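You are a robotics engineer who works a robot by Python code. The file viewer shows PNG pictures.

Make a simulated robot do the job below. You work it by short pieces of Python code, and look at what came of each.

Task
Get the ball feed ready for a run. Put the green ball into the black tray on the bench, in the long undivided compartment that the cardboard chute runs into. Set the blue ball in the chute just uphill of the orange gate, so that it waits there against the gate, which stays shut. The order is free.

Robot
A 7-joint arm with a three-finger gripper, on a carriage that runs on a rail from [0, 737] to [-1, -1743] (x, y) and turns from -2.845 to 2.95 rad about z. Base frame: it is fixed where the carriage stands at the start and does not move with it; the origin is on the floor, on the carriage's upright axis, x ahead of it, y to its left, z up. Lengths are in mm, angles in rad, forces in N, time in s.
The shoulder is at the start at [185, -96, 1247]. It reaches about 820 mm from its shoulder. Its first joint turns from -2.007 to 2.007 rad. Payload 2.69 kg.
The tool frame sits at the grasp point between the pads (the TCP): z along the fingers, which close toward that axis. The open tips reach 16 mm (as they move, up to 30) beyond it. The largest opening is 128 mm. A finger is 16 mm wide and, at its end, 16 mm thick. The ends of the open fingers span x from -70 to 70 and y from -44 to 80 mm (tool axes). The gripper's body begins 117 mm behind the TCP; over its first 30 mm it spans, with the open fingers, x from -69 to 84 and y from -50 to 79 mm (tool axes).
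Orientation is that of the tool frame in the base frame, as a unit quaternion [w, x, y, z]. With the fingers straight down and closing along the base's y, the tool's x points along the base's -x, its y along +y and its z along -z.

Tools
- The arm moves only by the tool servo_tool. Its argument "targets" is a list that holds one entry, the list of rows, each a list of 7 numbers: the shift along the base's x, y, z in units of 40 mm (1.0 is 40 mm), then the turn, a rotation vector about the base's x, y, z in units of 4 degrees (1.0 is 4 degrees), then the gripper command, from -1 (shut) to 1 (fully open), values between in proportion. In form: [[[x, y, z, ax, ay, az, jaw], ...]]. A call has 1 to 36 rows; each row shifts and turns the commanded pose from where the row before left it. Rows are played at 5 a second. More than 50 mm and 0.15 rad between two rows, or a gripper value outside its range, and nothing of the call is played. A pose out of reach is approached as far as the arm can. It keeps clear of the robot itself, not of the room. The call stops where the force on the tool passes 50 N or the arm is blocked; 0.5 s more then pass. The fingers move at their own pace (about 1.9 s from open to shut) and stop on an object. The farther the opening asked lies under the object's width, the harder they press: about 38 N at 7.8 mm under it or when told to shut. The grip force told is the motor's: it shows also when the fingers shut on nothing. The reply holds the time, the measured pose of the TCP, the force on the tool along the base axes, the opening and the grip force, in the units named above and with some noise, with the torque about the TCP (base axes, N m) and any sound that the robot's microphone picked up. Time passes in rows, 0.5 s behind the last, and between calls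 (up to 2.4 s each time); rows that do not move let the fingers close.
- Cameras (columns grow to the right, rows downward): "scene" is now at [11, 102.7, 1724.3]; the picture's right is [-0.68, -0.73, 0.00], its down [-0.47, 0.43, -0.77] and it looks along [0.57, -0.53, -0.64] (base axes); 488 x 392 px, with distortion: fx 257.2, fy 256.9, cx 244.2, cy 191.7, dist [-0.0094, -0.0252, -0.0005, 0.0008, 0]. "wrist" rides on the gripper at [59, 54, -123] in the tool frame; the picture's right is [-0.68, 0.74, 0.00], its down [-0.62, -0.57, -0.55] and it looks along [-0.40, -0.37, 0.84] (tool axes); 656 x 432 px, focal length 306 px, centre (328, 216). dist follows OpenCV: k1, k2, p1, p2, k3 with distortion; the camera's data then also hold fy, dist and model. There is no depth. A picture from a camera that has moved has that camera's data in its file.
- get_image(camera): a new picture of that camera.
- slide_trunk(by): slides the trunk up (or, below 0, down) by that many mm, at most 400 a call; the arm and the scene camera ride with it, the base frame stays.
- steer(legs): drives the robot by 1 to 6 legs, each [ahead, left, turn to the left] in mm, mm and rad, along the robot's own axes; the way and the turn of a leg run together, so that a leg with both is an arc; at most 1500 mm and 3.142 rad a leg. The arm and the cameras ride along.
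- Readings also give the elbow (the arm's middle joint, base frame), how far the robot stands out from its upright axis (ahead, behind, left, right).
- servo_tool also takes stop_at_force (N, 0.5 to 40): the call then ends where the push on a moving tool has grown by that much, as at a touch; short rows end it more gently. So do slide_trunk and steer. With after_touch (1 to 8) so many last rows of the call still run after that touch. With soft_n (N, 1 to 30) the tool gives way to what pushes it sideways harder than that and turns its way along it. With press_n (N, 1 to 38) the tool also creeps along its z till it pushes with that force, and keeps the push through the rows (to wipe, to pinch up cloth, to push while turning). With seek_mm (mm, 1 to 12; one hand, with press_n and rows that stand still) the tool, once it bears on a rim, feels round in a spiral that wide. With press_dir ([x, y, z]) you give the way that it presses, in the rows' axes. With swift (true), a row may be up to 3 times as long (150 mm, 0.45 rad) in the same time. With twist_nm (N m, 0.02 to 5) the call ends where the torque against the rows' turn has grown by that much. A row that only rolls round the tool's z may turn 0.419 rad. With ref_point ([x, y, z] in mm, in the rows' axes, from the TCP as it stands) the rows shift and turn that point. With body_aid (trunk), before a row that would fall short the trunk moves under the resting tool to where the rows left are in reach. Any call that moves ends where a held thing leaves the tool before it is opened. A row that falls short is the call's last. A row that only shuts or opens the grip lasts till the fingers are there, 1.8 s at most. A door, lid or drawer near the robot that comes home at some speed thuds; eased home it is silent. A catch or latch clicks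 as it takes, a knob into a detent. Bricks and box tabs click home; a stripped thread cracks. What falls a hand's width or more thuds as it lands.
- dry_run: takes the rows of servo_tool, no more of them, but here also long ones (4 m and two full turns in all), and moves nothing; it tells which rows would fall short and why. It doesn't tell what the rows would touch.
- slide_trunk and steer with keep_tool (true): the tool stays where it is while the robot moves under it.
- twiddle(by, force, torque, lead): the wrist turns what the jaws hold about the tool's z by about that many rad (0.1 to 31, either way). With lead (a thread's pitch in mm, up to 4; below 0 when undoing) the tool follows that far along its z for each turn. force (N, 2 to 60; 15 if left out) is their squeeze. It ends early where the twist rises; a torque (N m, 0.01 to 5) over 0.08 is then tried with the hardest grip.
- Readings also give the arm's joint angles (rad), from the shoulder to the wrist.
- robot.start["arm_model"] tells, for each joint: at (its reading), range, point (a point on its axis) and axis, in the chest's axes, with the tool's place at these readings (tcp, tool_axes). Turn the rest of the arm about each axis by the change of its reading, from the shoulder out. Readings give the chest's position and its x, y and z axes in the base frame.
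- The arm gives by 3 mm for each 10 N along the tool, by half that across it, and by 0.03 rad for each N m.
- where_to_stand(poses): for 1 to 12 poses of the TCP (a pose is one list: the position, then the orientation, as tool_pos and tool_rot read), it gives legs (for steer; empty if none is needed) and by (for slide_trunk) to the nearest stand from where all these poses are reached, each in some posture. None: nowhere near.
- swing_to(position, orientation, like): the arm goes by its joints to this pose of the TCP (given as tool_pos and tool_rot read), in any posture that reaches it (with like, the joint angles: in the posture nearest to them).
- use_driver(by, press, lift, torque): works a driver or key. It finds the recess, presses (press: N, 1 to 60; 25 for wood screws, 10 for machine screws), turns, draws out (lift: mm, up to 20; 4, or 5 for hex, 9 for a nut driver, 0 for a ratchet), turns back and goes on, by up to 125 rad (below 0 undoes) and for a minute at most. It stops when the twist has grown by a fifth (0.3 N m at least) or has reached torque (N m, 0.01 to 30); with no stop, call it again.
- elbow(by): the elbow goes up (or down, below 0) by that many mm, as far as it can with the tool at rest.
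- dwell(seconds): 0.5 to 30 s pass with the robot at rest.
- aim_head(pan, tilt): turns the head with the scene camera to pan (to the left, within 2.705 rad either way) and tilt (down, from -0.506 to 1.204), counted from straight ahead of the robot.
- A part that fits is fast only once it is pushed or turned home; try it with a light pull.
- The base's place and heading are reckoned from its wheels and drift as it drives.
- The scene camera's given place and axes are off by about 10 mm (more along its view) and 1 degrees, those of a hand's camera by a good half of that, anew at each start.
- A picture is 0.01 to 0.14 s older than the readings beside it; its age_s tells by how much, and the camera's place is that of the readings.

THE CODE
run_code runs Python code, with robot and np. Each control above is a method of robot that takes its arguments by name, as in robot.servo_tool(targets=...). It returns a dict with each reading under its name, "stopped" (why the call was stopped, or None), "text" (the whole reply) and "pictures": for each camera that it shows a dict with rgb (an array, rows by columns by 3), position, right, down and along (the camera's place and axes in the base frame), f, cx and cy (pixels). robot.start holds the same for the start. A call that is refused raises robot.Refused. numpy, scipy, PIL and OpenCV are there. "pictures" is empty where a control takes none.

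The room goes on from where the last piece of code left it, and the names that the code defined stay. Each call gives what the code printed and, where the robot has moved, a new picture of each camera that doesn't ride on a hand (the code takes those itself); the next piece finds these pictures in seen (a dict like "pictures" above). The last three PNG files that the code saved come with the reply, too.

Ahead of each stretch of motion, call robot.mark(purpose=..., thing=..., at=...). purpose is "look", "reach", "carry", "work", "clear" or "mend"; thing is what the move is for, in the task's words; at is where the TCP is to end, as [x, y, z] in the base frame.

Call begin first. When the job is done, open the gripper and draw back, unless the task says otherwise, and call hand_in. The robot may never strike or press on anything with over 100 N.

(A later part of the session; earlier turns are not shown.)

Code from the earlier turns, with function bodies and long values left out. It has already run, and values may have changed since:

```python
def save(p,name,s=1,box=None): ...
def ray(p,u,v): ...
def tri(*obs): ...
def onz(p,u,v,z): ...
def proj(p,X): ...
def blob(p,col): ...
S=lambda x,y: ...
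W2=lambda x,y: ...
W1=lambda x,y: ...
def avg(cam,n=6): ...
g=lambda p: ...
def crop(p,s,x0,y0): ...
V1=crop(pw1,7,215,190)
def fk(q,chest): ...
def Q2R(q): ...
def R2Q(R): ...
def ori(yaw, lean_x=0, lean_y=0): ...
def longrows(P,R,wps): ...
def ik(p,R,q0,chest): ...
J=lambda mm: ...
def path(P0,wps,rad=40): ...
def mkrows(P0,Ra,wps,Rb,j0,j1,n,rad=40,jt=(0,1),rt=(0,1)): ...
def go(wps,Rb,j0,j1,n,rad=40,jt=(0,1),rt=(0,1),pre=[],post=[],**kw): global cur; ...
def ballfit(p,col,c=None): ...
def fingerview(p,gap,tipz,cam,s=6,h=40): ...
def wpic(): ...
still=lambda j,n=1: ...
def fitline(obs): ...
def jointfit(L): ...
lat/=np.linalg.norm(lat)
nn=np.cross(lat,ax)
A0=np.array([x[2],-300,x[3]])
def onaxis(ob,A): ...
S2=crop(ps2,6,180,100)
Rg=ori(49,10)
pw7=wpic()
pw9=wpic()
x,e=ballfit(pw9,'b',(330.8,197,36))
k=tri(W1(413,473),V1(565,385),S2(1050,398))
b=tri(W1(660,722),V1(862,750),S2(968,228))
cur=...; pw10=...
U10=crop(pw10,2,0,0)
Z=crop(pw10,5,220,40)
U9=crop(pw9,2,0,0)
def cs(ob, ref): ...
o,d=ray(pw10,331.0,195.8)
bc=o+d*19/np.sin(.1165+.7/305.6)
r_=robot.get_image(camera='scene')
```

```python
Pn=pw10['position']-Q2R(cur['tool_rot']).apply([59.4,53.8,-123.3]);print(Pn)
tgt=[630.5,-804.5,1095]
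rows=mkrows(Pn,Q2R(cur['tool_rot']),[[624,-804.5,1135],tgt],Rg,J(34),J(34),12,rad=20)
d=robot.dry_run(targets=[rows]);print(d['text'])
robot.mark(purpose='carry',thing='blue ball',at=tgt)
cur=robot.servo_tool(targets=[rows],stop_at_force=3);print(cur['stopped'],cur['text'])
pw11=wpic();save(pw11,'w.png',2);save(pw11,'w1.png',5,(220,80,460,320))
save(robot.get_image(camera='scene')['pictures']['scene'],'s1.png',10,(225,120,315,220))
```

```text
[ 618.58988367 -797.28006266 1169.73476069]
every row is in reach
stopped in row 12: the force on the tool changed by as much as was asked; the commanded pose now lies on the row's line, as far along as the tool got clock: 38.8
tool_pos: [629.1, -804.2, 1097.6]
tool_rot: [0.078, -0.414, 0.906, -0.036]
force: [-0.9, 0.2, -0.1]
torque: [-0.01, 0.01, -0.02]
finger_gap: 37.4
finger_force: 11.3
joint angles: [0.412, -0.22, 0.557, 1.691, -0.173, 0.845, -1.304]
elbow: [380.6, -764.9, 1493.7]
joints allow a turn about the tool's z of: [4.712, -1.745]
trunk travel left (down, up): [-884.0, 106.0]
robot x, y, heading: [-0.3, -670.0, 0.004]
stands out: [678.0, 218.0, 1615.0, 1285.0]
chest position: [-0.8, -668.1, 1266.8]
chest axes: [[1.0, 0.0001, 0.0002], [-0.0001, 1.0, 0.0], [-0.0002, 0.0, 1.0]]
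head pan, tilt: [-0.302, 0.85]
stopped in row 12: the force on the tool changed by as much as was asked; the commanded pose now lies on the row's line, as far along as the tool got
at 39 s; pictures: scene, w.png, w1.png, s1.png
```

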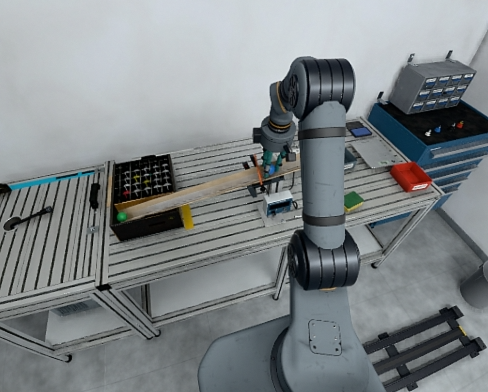

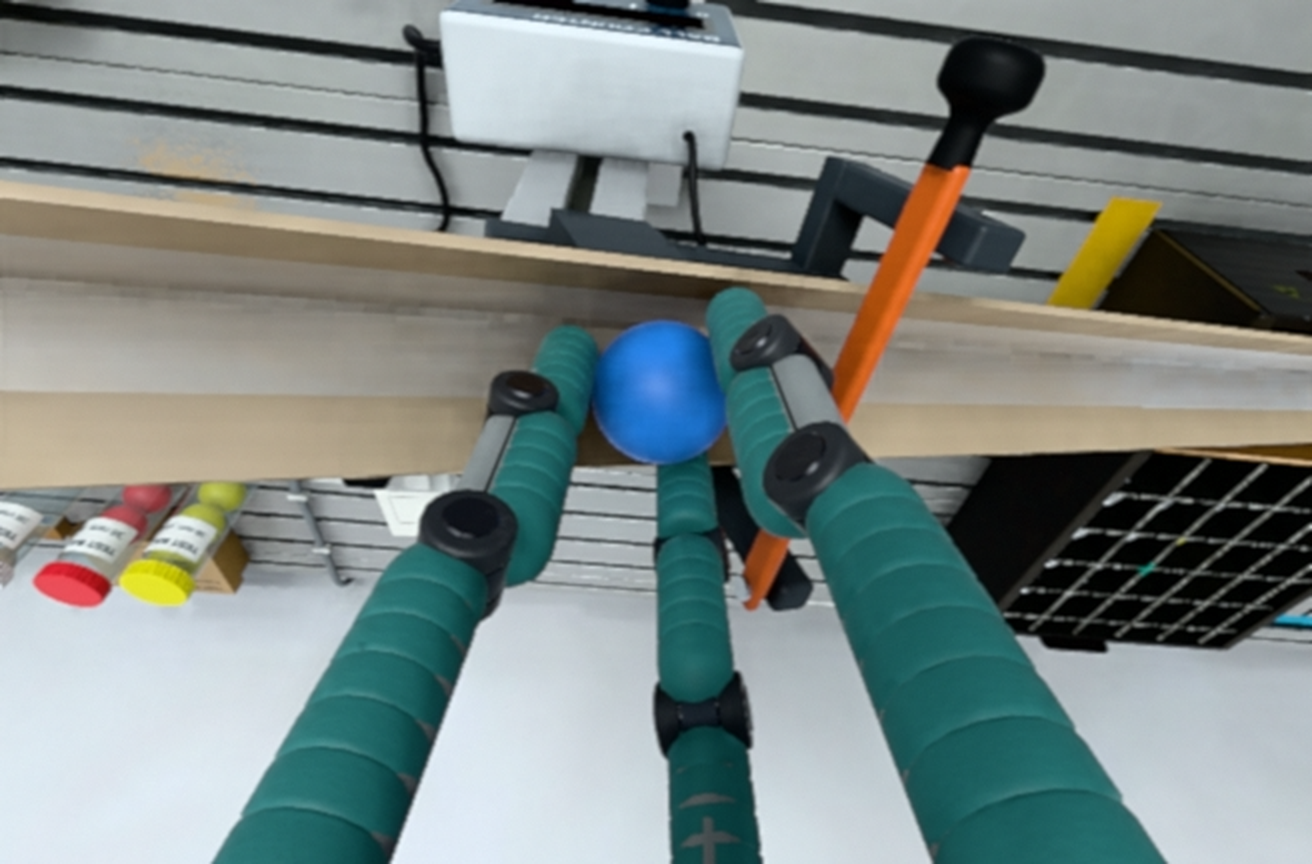

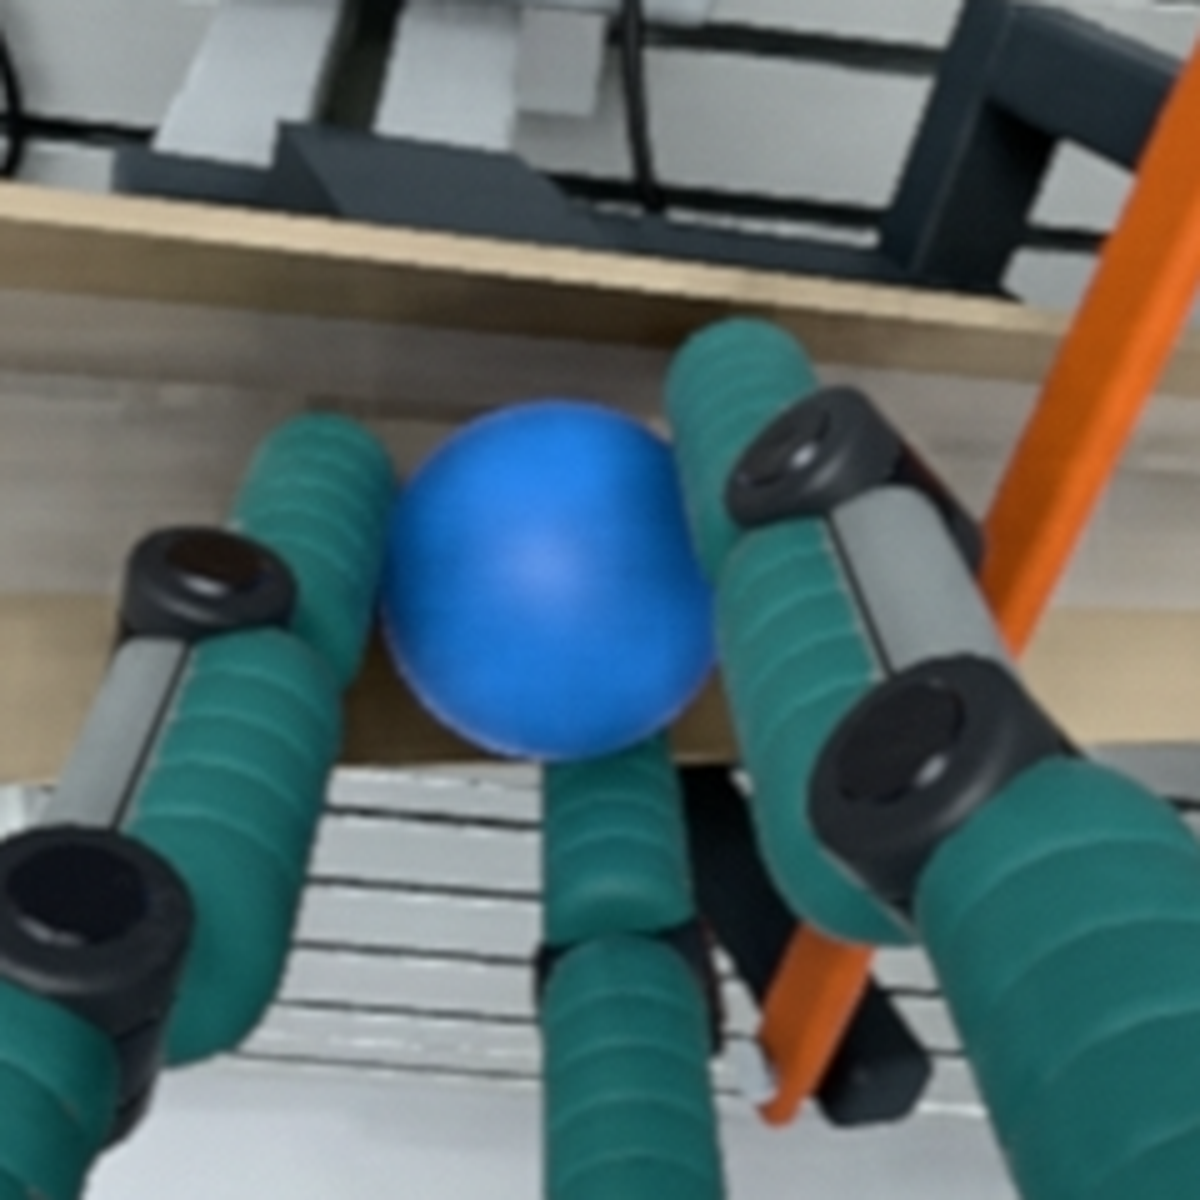

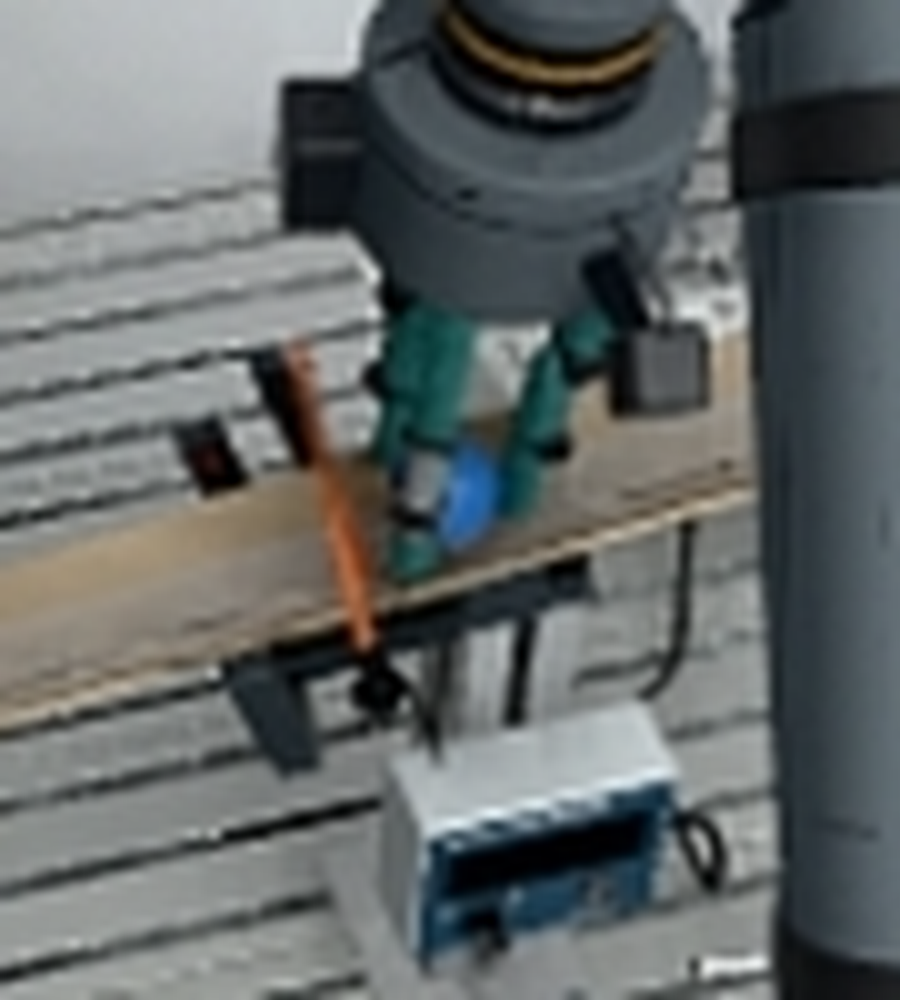

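```python
Z1=crop(pw11,5,220,80);U11=crop(pw11,2,0,0)
def sec(obs):
    A=np.zeros((2,2));b=np.zeros(2)
    for ob in obs:
        o,d=ray(*ob);o2=np.array([(o-A0)@lat,(o-A0)@nn]);d2=np.array([d@lat,d@nn]);d2/=np.linalg.norm(d2);M=np.eye(2)-np.outer(d2,d2);A+=M;b+=M@o2
    return np.linalg.solve(A,b).round(1)
print('far',sec([Z(0,664),Z(1200,722),Z1(0,786),Z1(1200,741)]))
print('near',sec([Z(0,184),Z(1200,382),Z1(0,182),Z1(1020,304)]))
print('V',sec([Z(0,356),Z(1100,495),Z1(0,368),Z1(1200,458)]))
print('bar',tri(Z(978,75),U11(948,166)),tri(Z(680,955),Z1(778,1122)))
Rc=Q2R(cur['tool_rot'])
for a in(90,210,330):
    P=np.array(cur['tool_pos'])+Rc.apply([26.7*np.cos(np.radians(a)),26.7*np.sin(np.radians(a)),30]);print(a,P.round(1),((P-A0)@lat).round(1),((P-A0)@nn).round(1))
o,d=ray(pw11,331.0,195.8);P=o+d*19/np.sin(.1165+.7/305.6);print('ball',P.round(1),((P-A0)@lat).round(1),((P-A0)@nn).round(1))
```

```text
far [ 3.6 -8.4]
near [-59.9 -29.2]
V [-24.3 -49.5]
bar (array([ 568.7, -751.1, 1069.2]), [0.5, 0.5]) (array([ 699. , -767.4, 1098.6]), [0.1, 0.1])
90 [ 614.3 -786.7 1064.6] -57.4 -6.3
210 [ 659.1 -795.5 1072.4] -11.8 1.0
330 [ 629.3 -830.4 1067.2] -34.5 -17.1
ball [ 628.8 -804.7 1080.1] -39.9 3.4
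at 39 s; pictures: none, as the robot has not moved
```

```python
robot.mark(purpose='clear',thing='blue ball',at=[540,-804,1250])
cur=robot.servo_tool(targets=[still(J(44),3)]);print(cur['stopped'],cur['text'])
pw12=wpic();save(pw12,'w.png',2)
```

```text
None clock: 39.7
tool_pos: [629.3, -804.2, 1098.1]
tool_rot: [0.078, -0.414, 0.906, -0.035]
force: [-1.7, 0.8, 1.1]
mean force: [-1.34, 0.57, 0.62]
torque: [0.03, -0.01, 0.0]
finger_gap: 43.6
finger_force: 0.2
joint angles: [0.412, -0.22, 0.559, 1.686, -0.175, 0.85, -1.306]
elbow: [381.7, -768.1, 1492.6]
joints allow a turn about the tool's z of: [4.712, -1.745]
trunk travel left (down, up): [-884.0, 106.0]
robot x, y, heading: [-0.3, -670.0, 0.004]
stands out: [679.0, 219.0, 1615.0, 1285.0]
chest position: [-1.7, -668.5, 1266.1]
chest axes: [[1.0, 0.0001, 0.0004], [-0.0001, 1.0, -0.0001], [-0.0004, 0.0001, 1.0]]
head pan, tilt: [-0.302, 0.85]
at 40 s; pictures: scene, w.png
```

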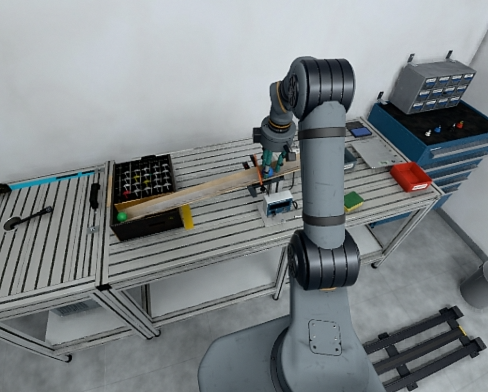

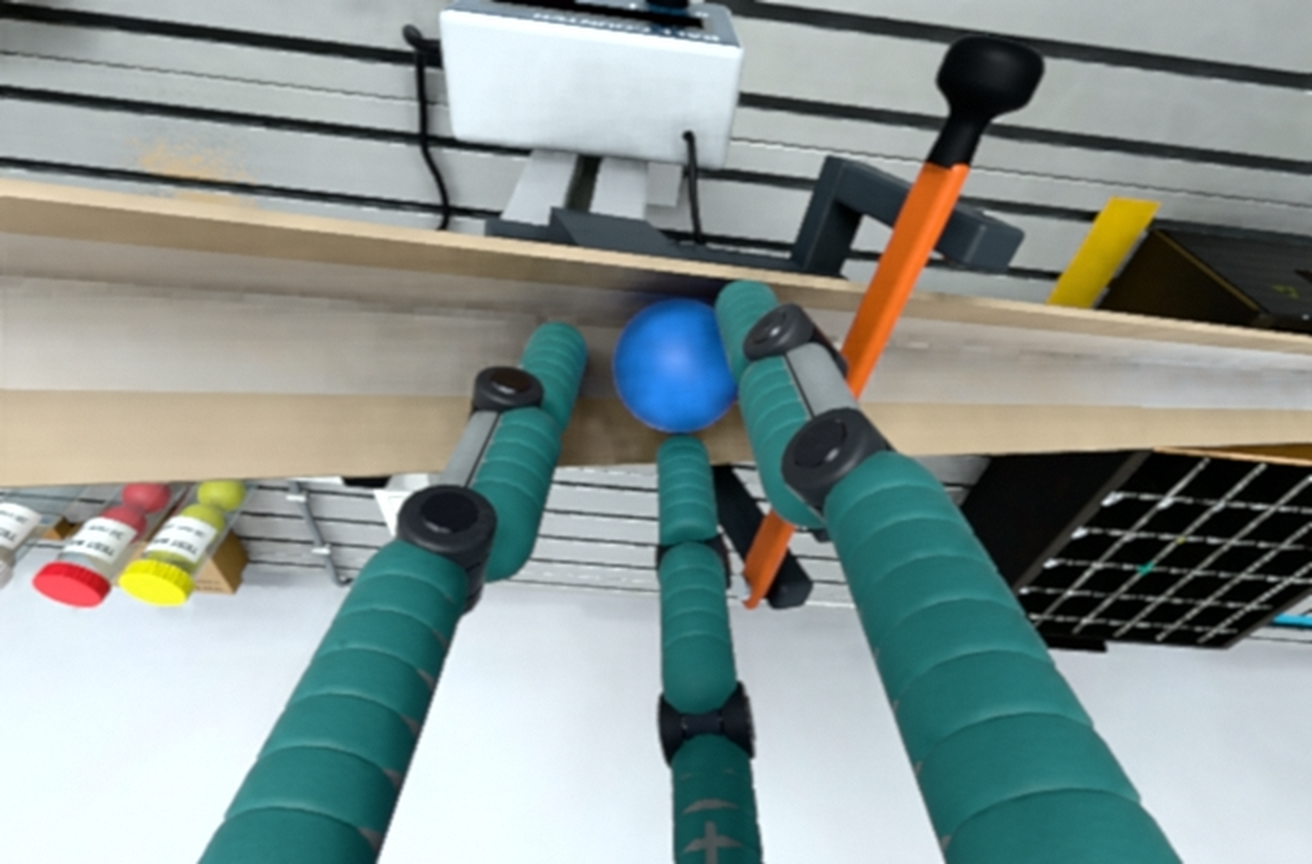

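```python
robot.mark(purpose='clear',thing='blue ball',at=[570,-806,1250])
rows=mkrows(cur['tool_pos'],Q2R(cur['tool_rot']),[[613,-806,1180],[570,-806,1250]],Rg,J(44),1,13,rad=35,jt=(.5,1))
d=robot.dry_run(targets=[rows]);print(d['text'])
cur=robot.servo_tool(targets=[rows]);print(cur['stopped'],cur['text'])
pw13=wpic();save(pw13,'w.png',2);save(pw13,'w1.png',6,(260,110,420,270))
save(robot.get_image(camera='scene')['pictures']['scene'],'s1.png',6,(95,120,335,250))
```

```text
every row is in reach
None clock: 42.7
tool_pos: [570.2, -806.6, 1250.3]
tool_rot: [0.08, -0.414, 0.906, -0.038]
force: [0.7, -0.1, 0.0]
torque: [0.02, 0.05, 0.02]
finger_gap: 127.8
finger_force: 0.2
joint angles: [0.447, -0.227, 0.201, 1.59, -0.354, 1.391, -1.484]
elbow: [287.9, -756.0, 1541.5]
joints allow a turn about the tool's z of: [4.887, -1.571]
trunk travel left (down, up): [-884.0, 106.0]
robot x, y, heading: [-0.3, -670.0, 0.004]
stands out: [650.0, 219.0, 1615.0, 1285.0]
chest position: [-0.7, -668.9, 1266.5]
chest axes: [[1.0, 0.0001, 0.0], [-0.0001, 1.0, 0.0], [0.0, 0.0, 1.0]]
head pan, tilt: [-0.302, 0.85]
at 43 s; pictures: scene, w.png, w1.png, s1.png
```

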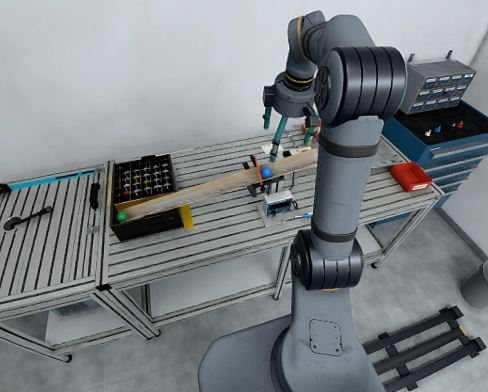

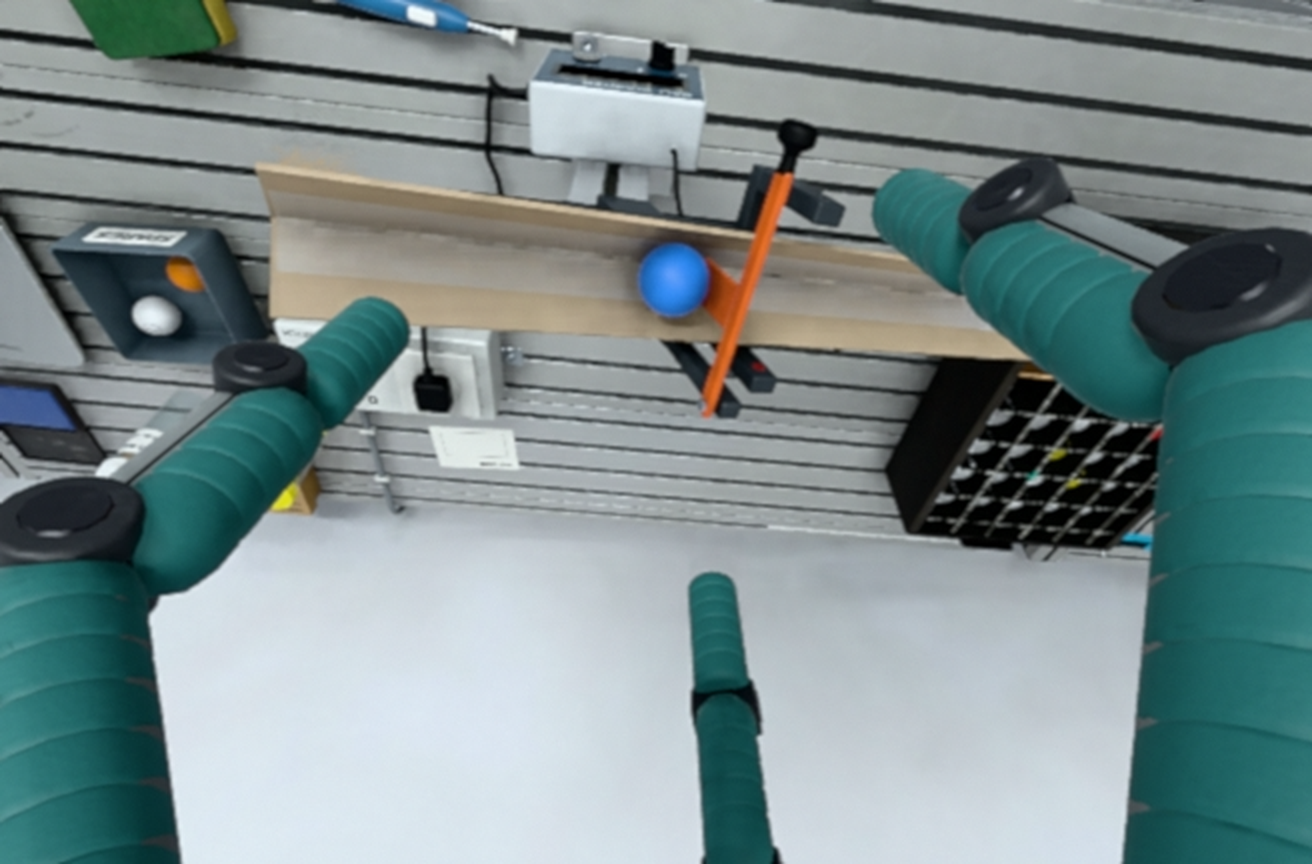

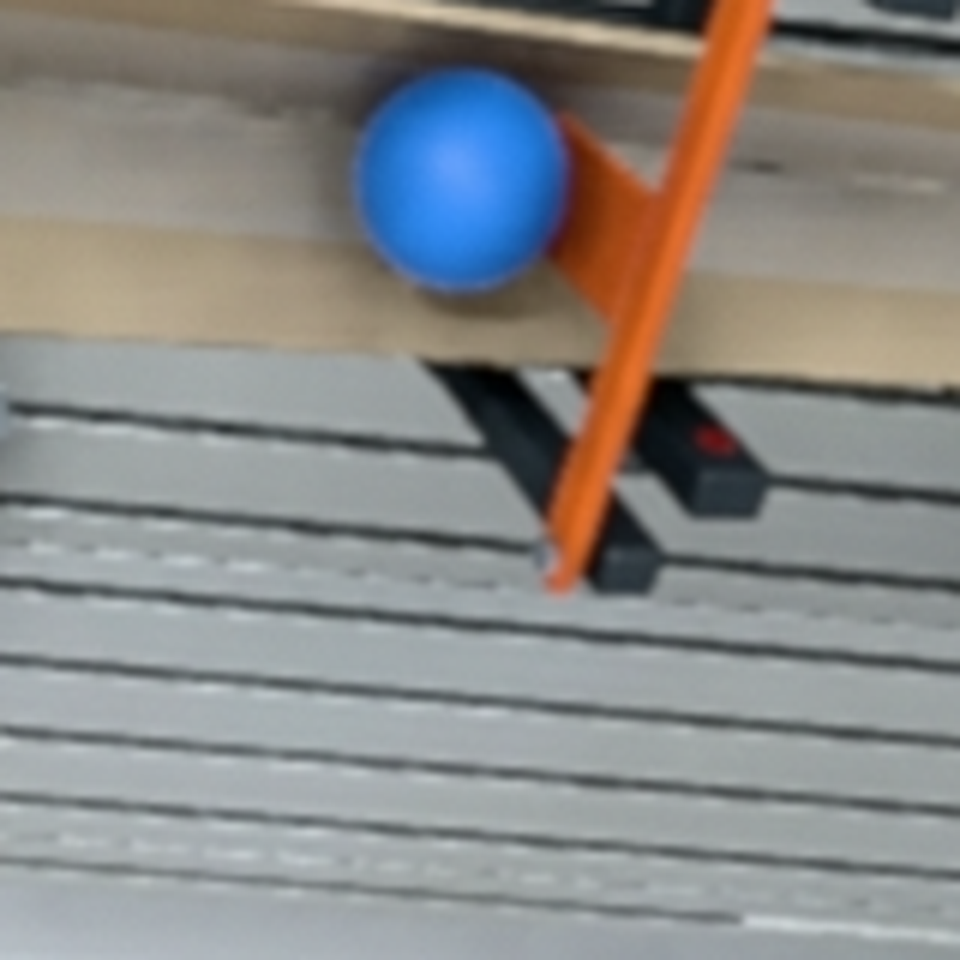

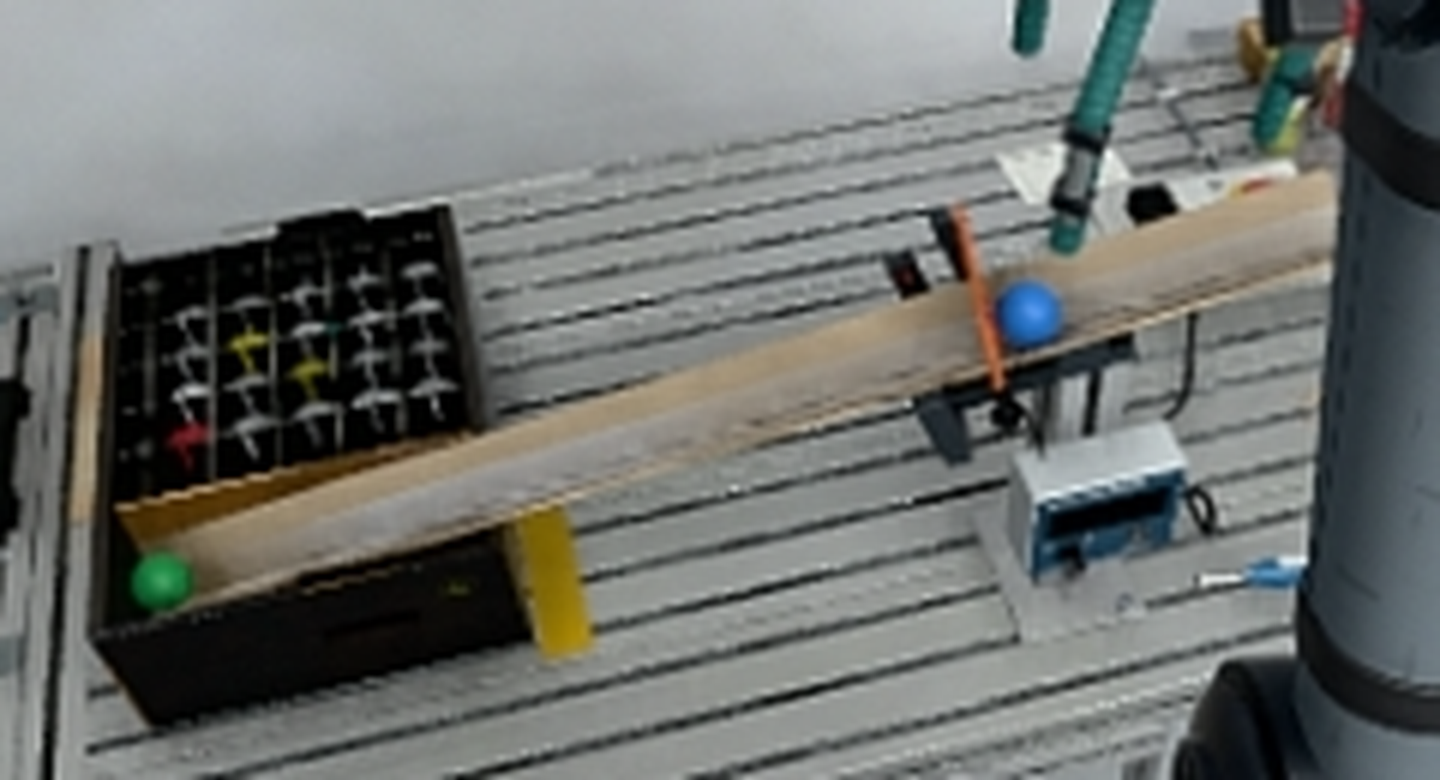

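Request:
hand_in()

```text
Handed in.
```

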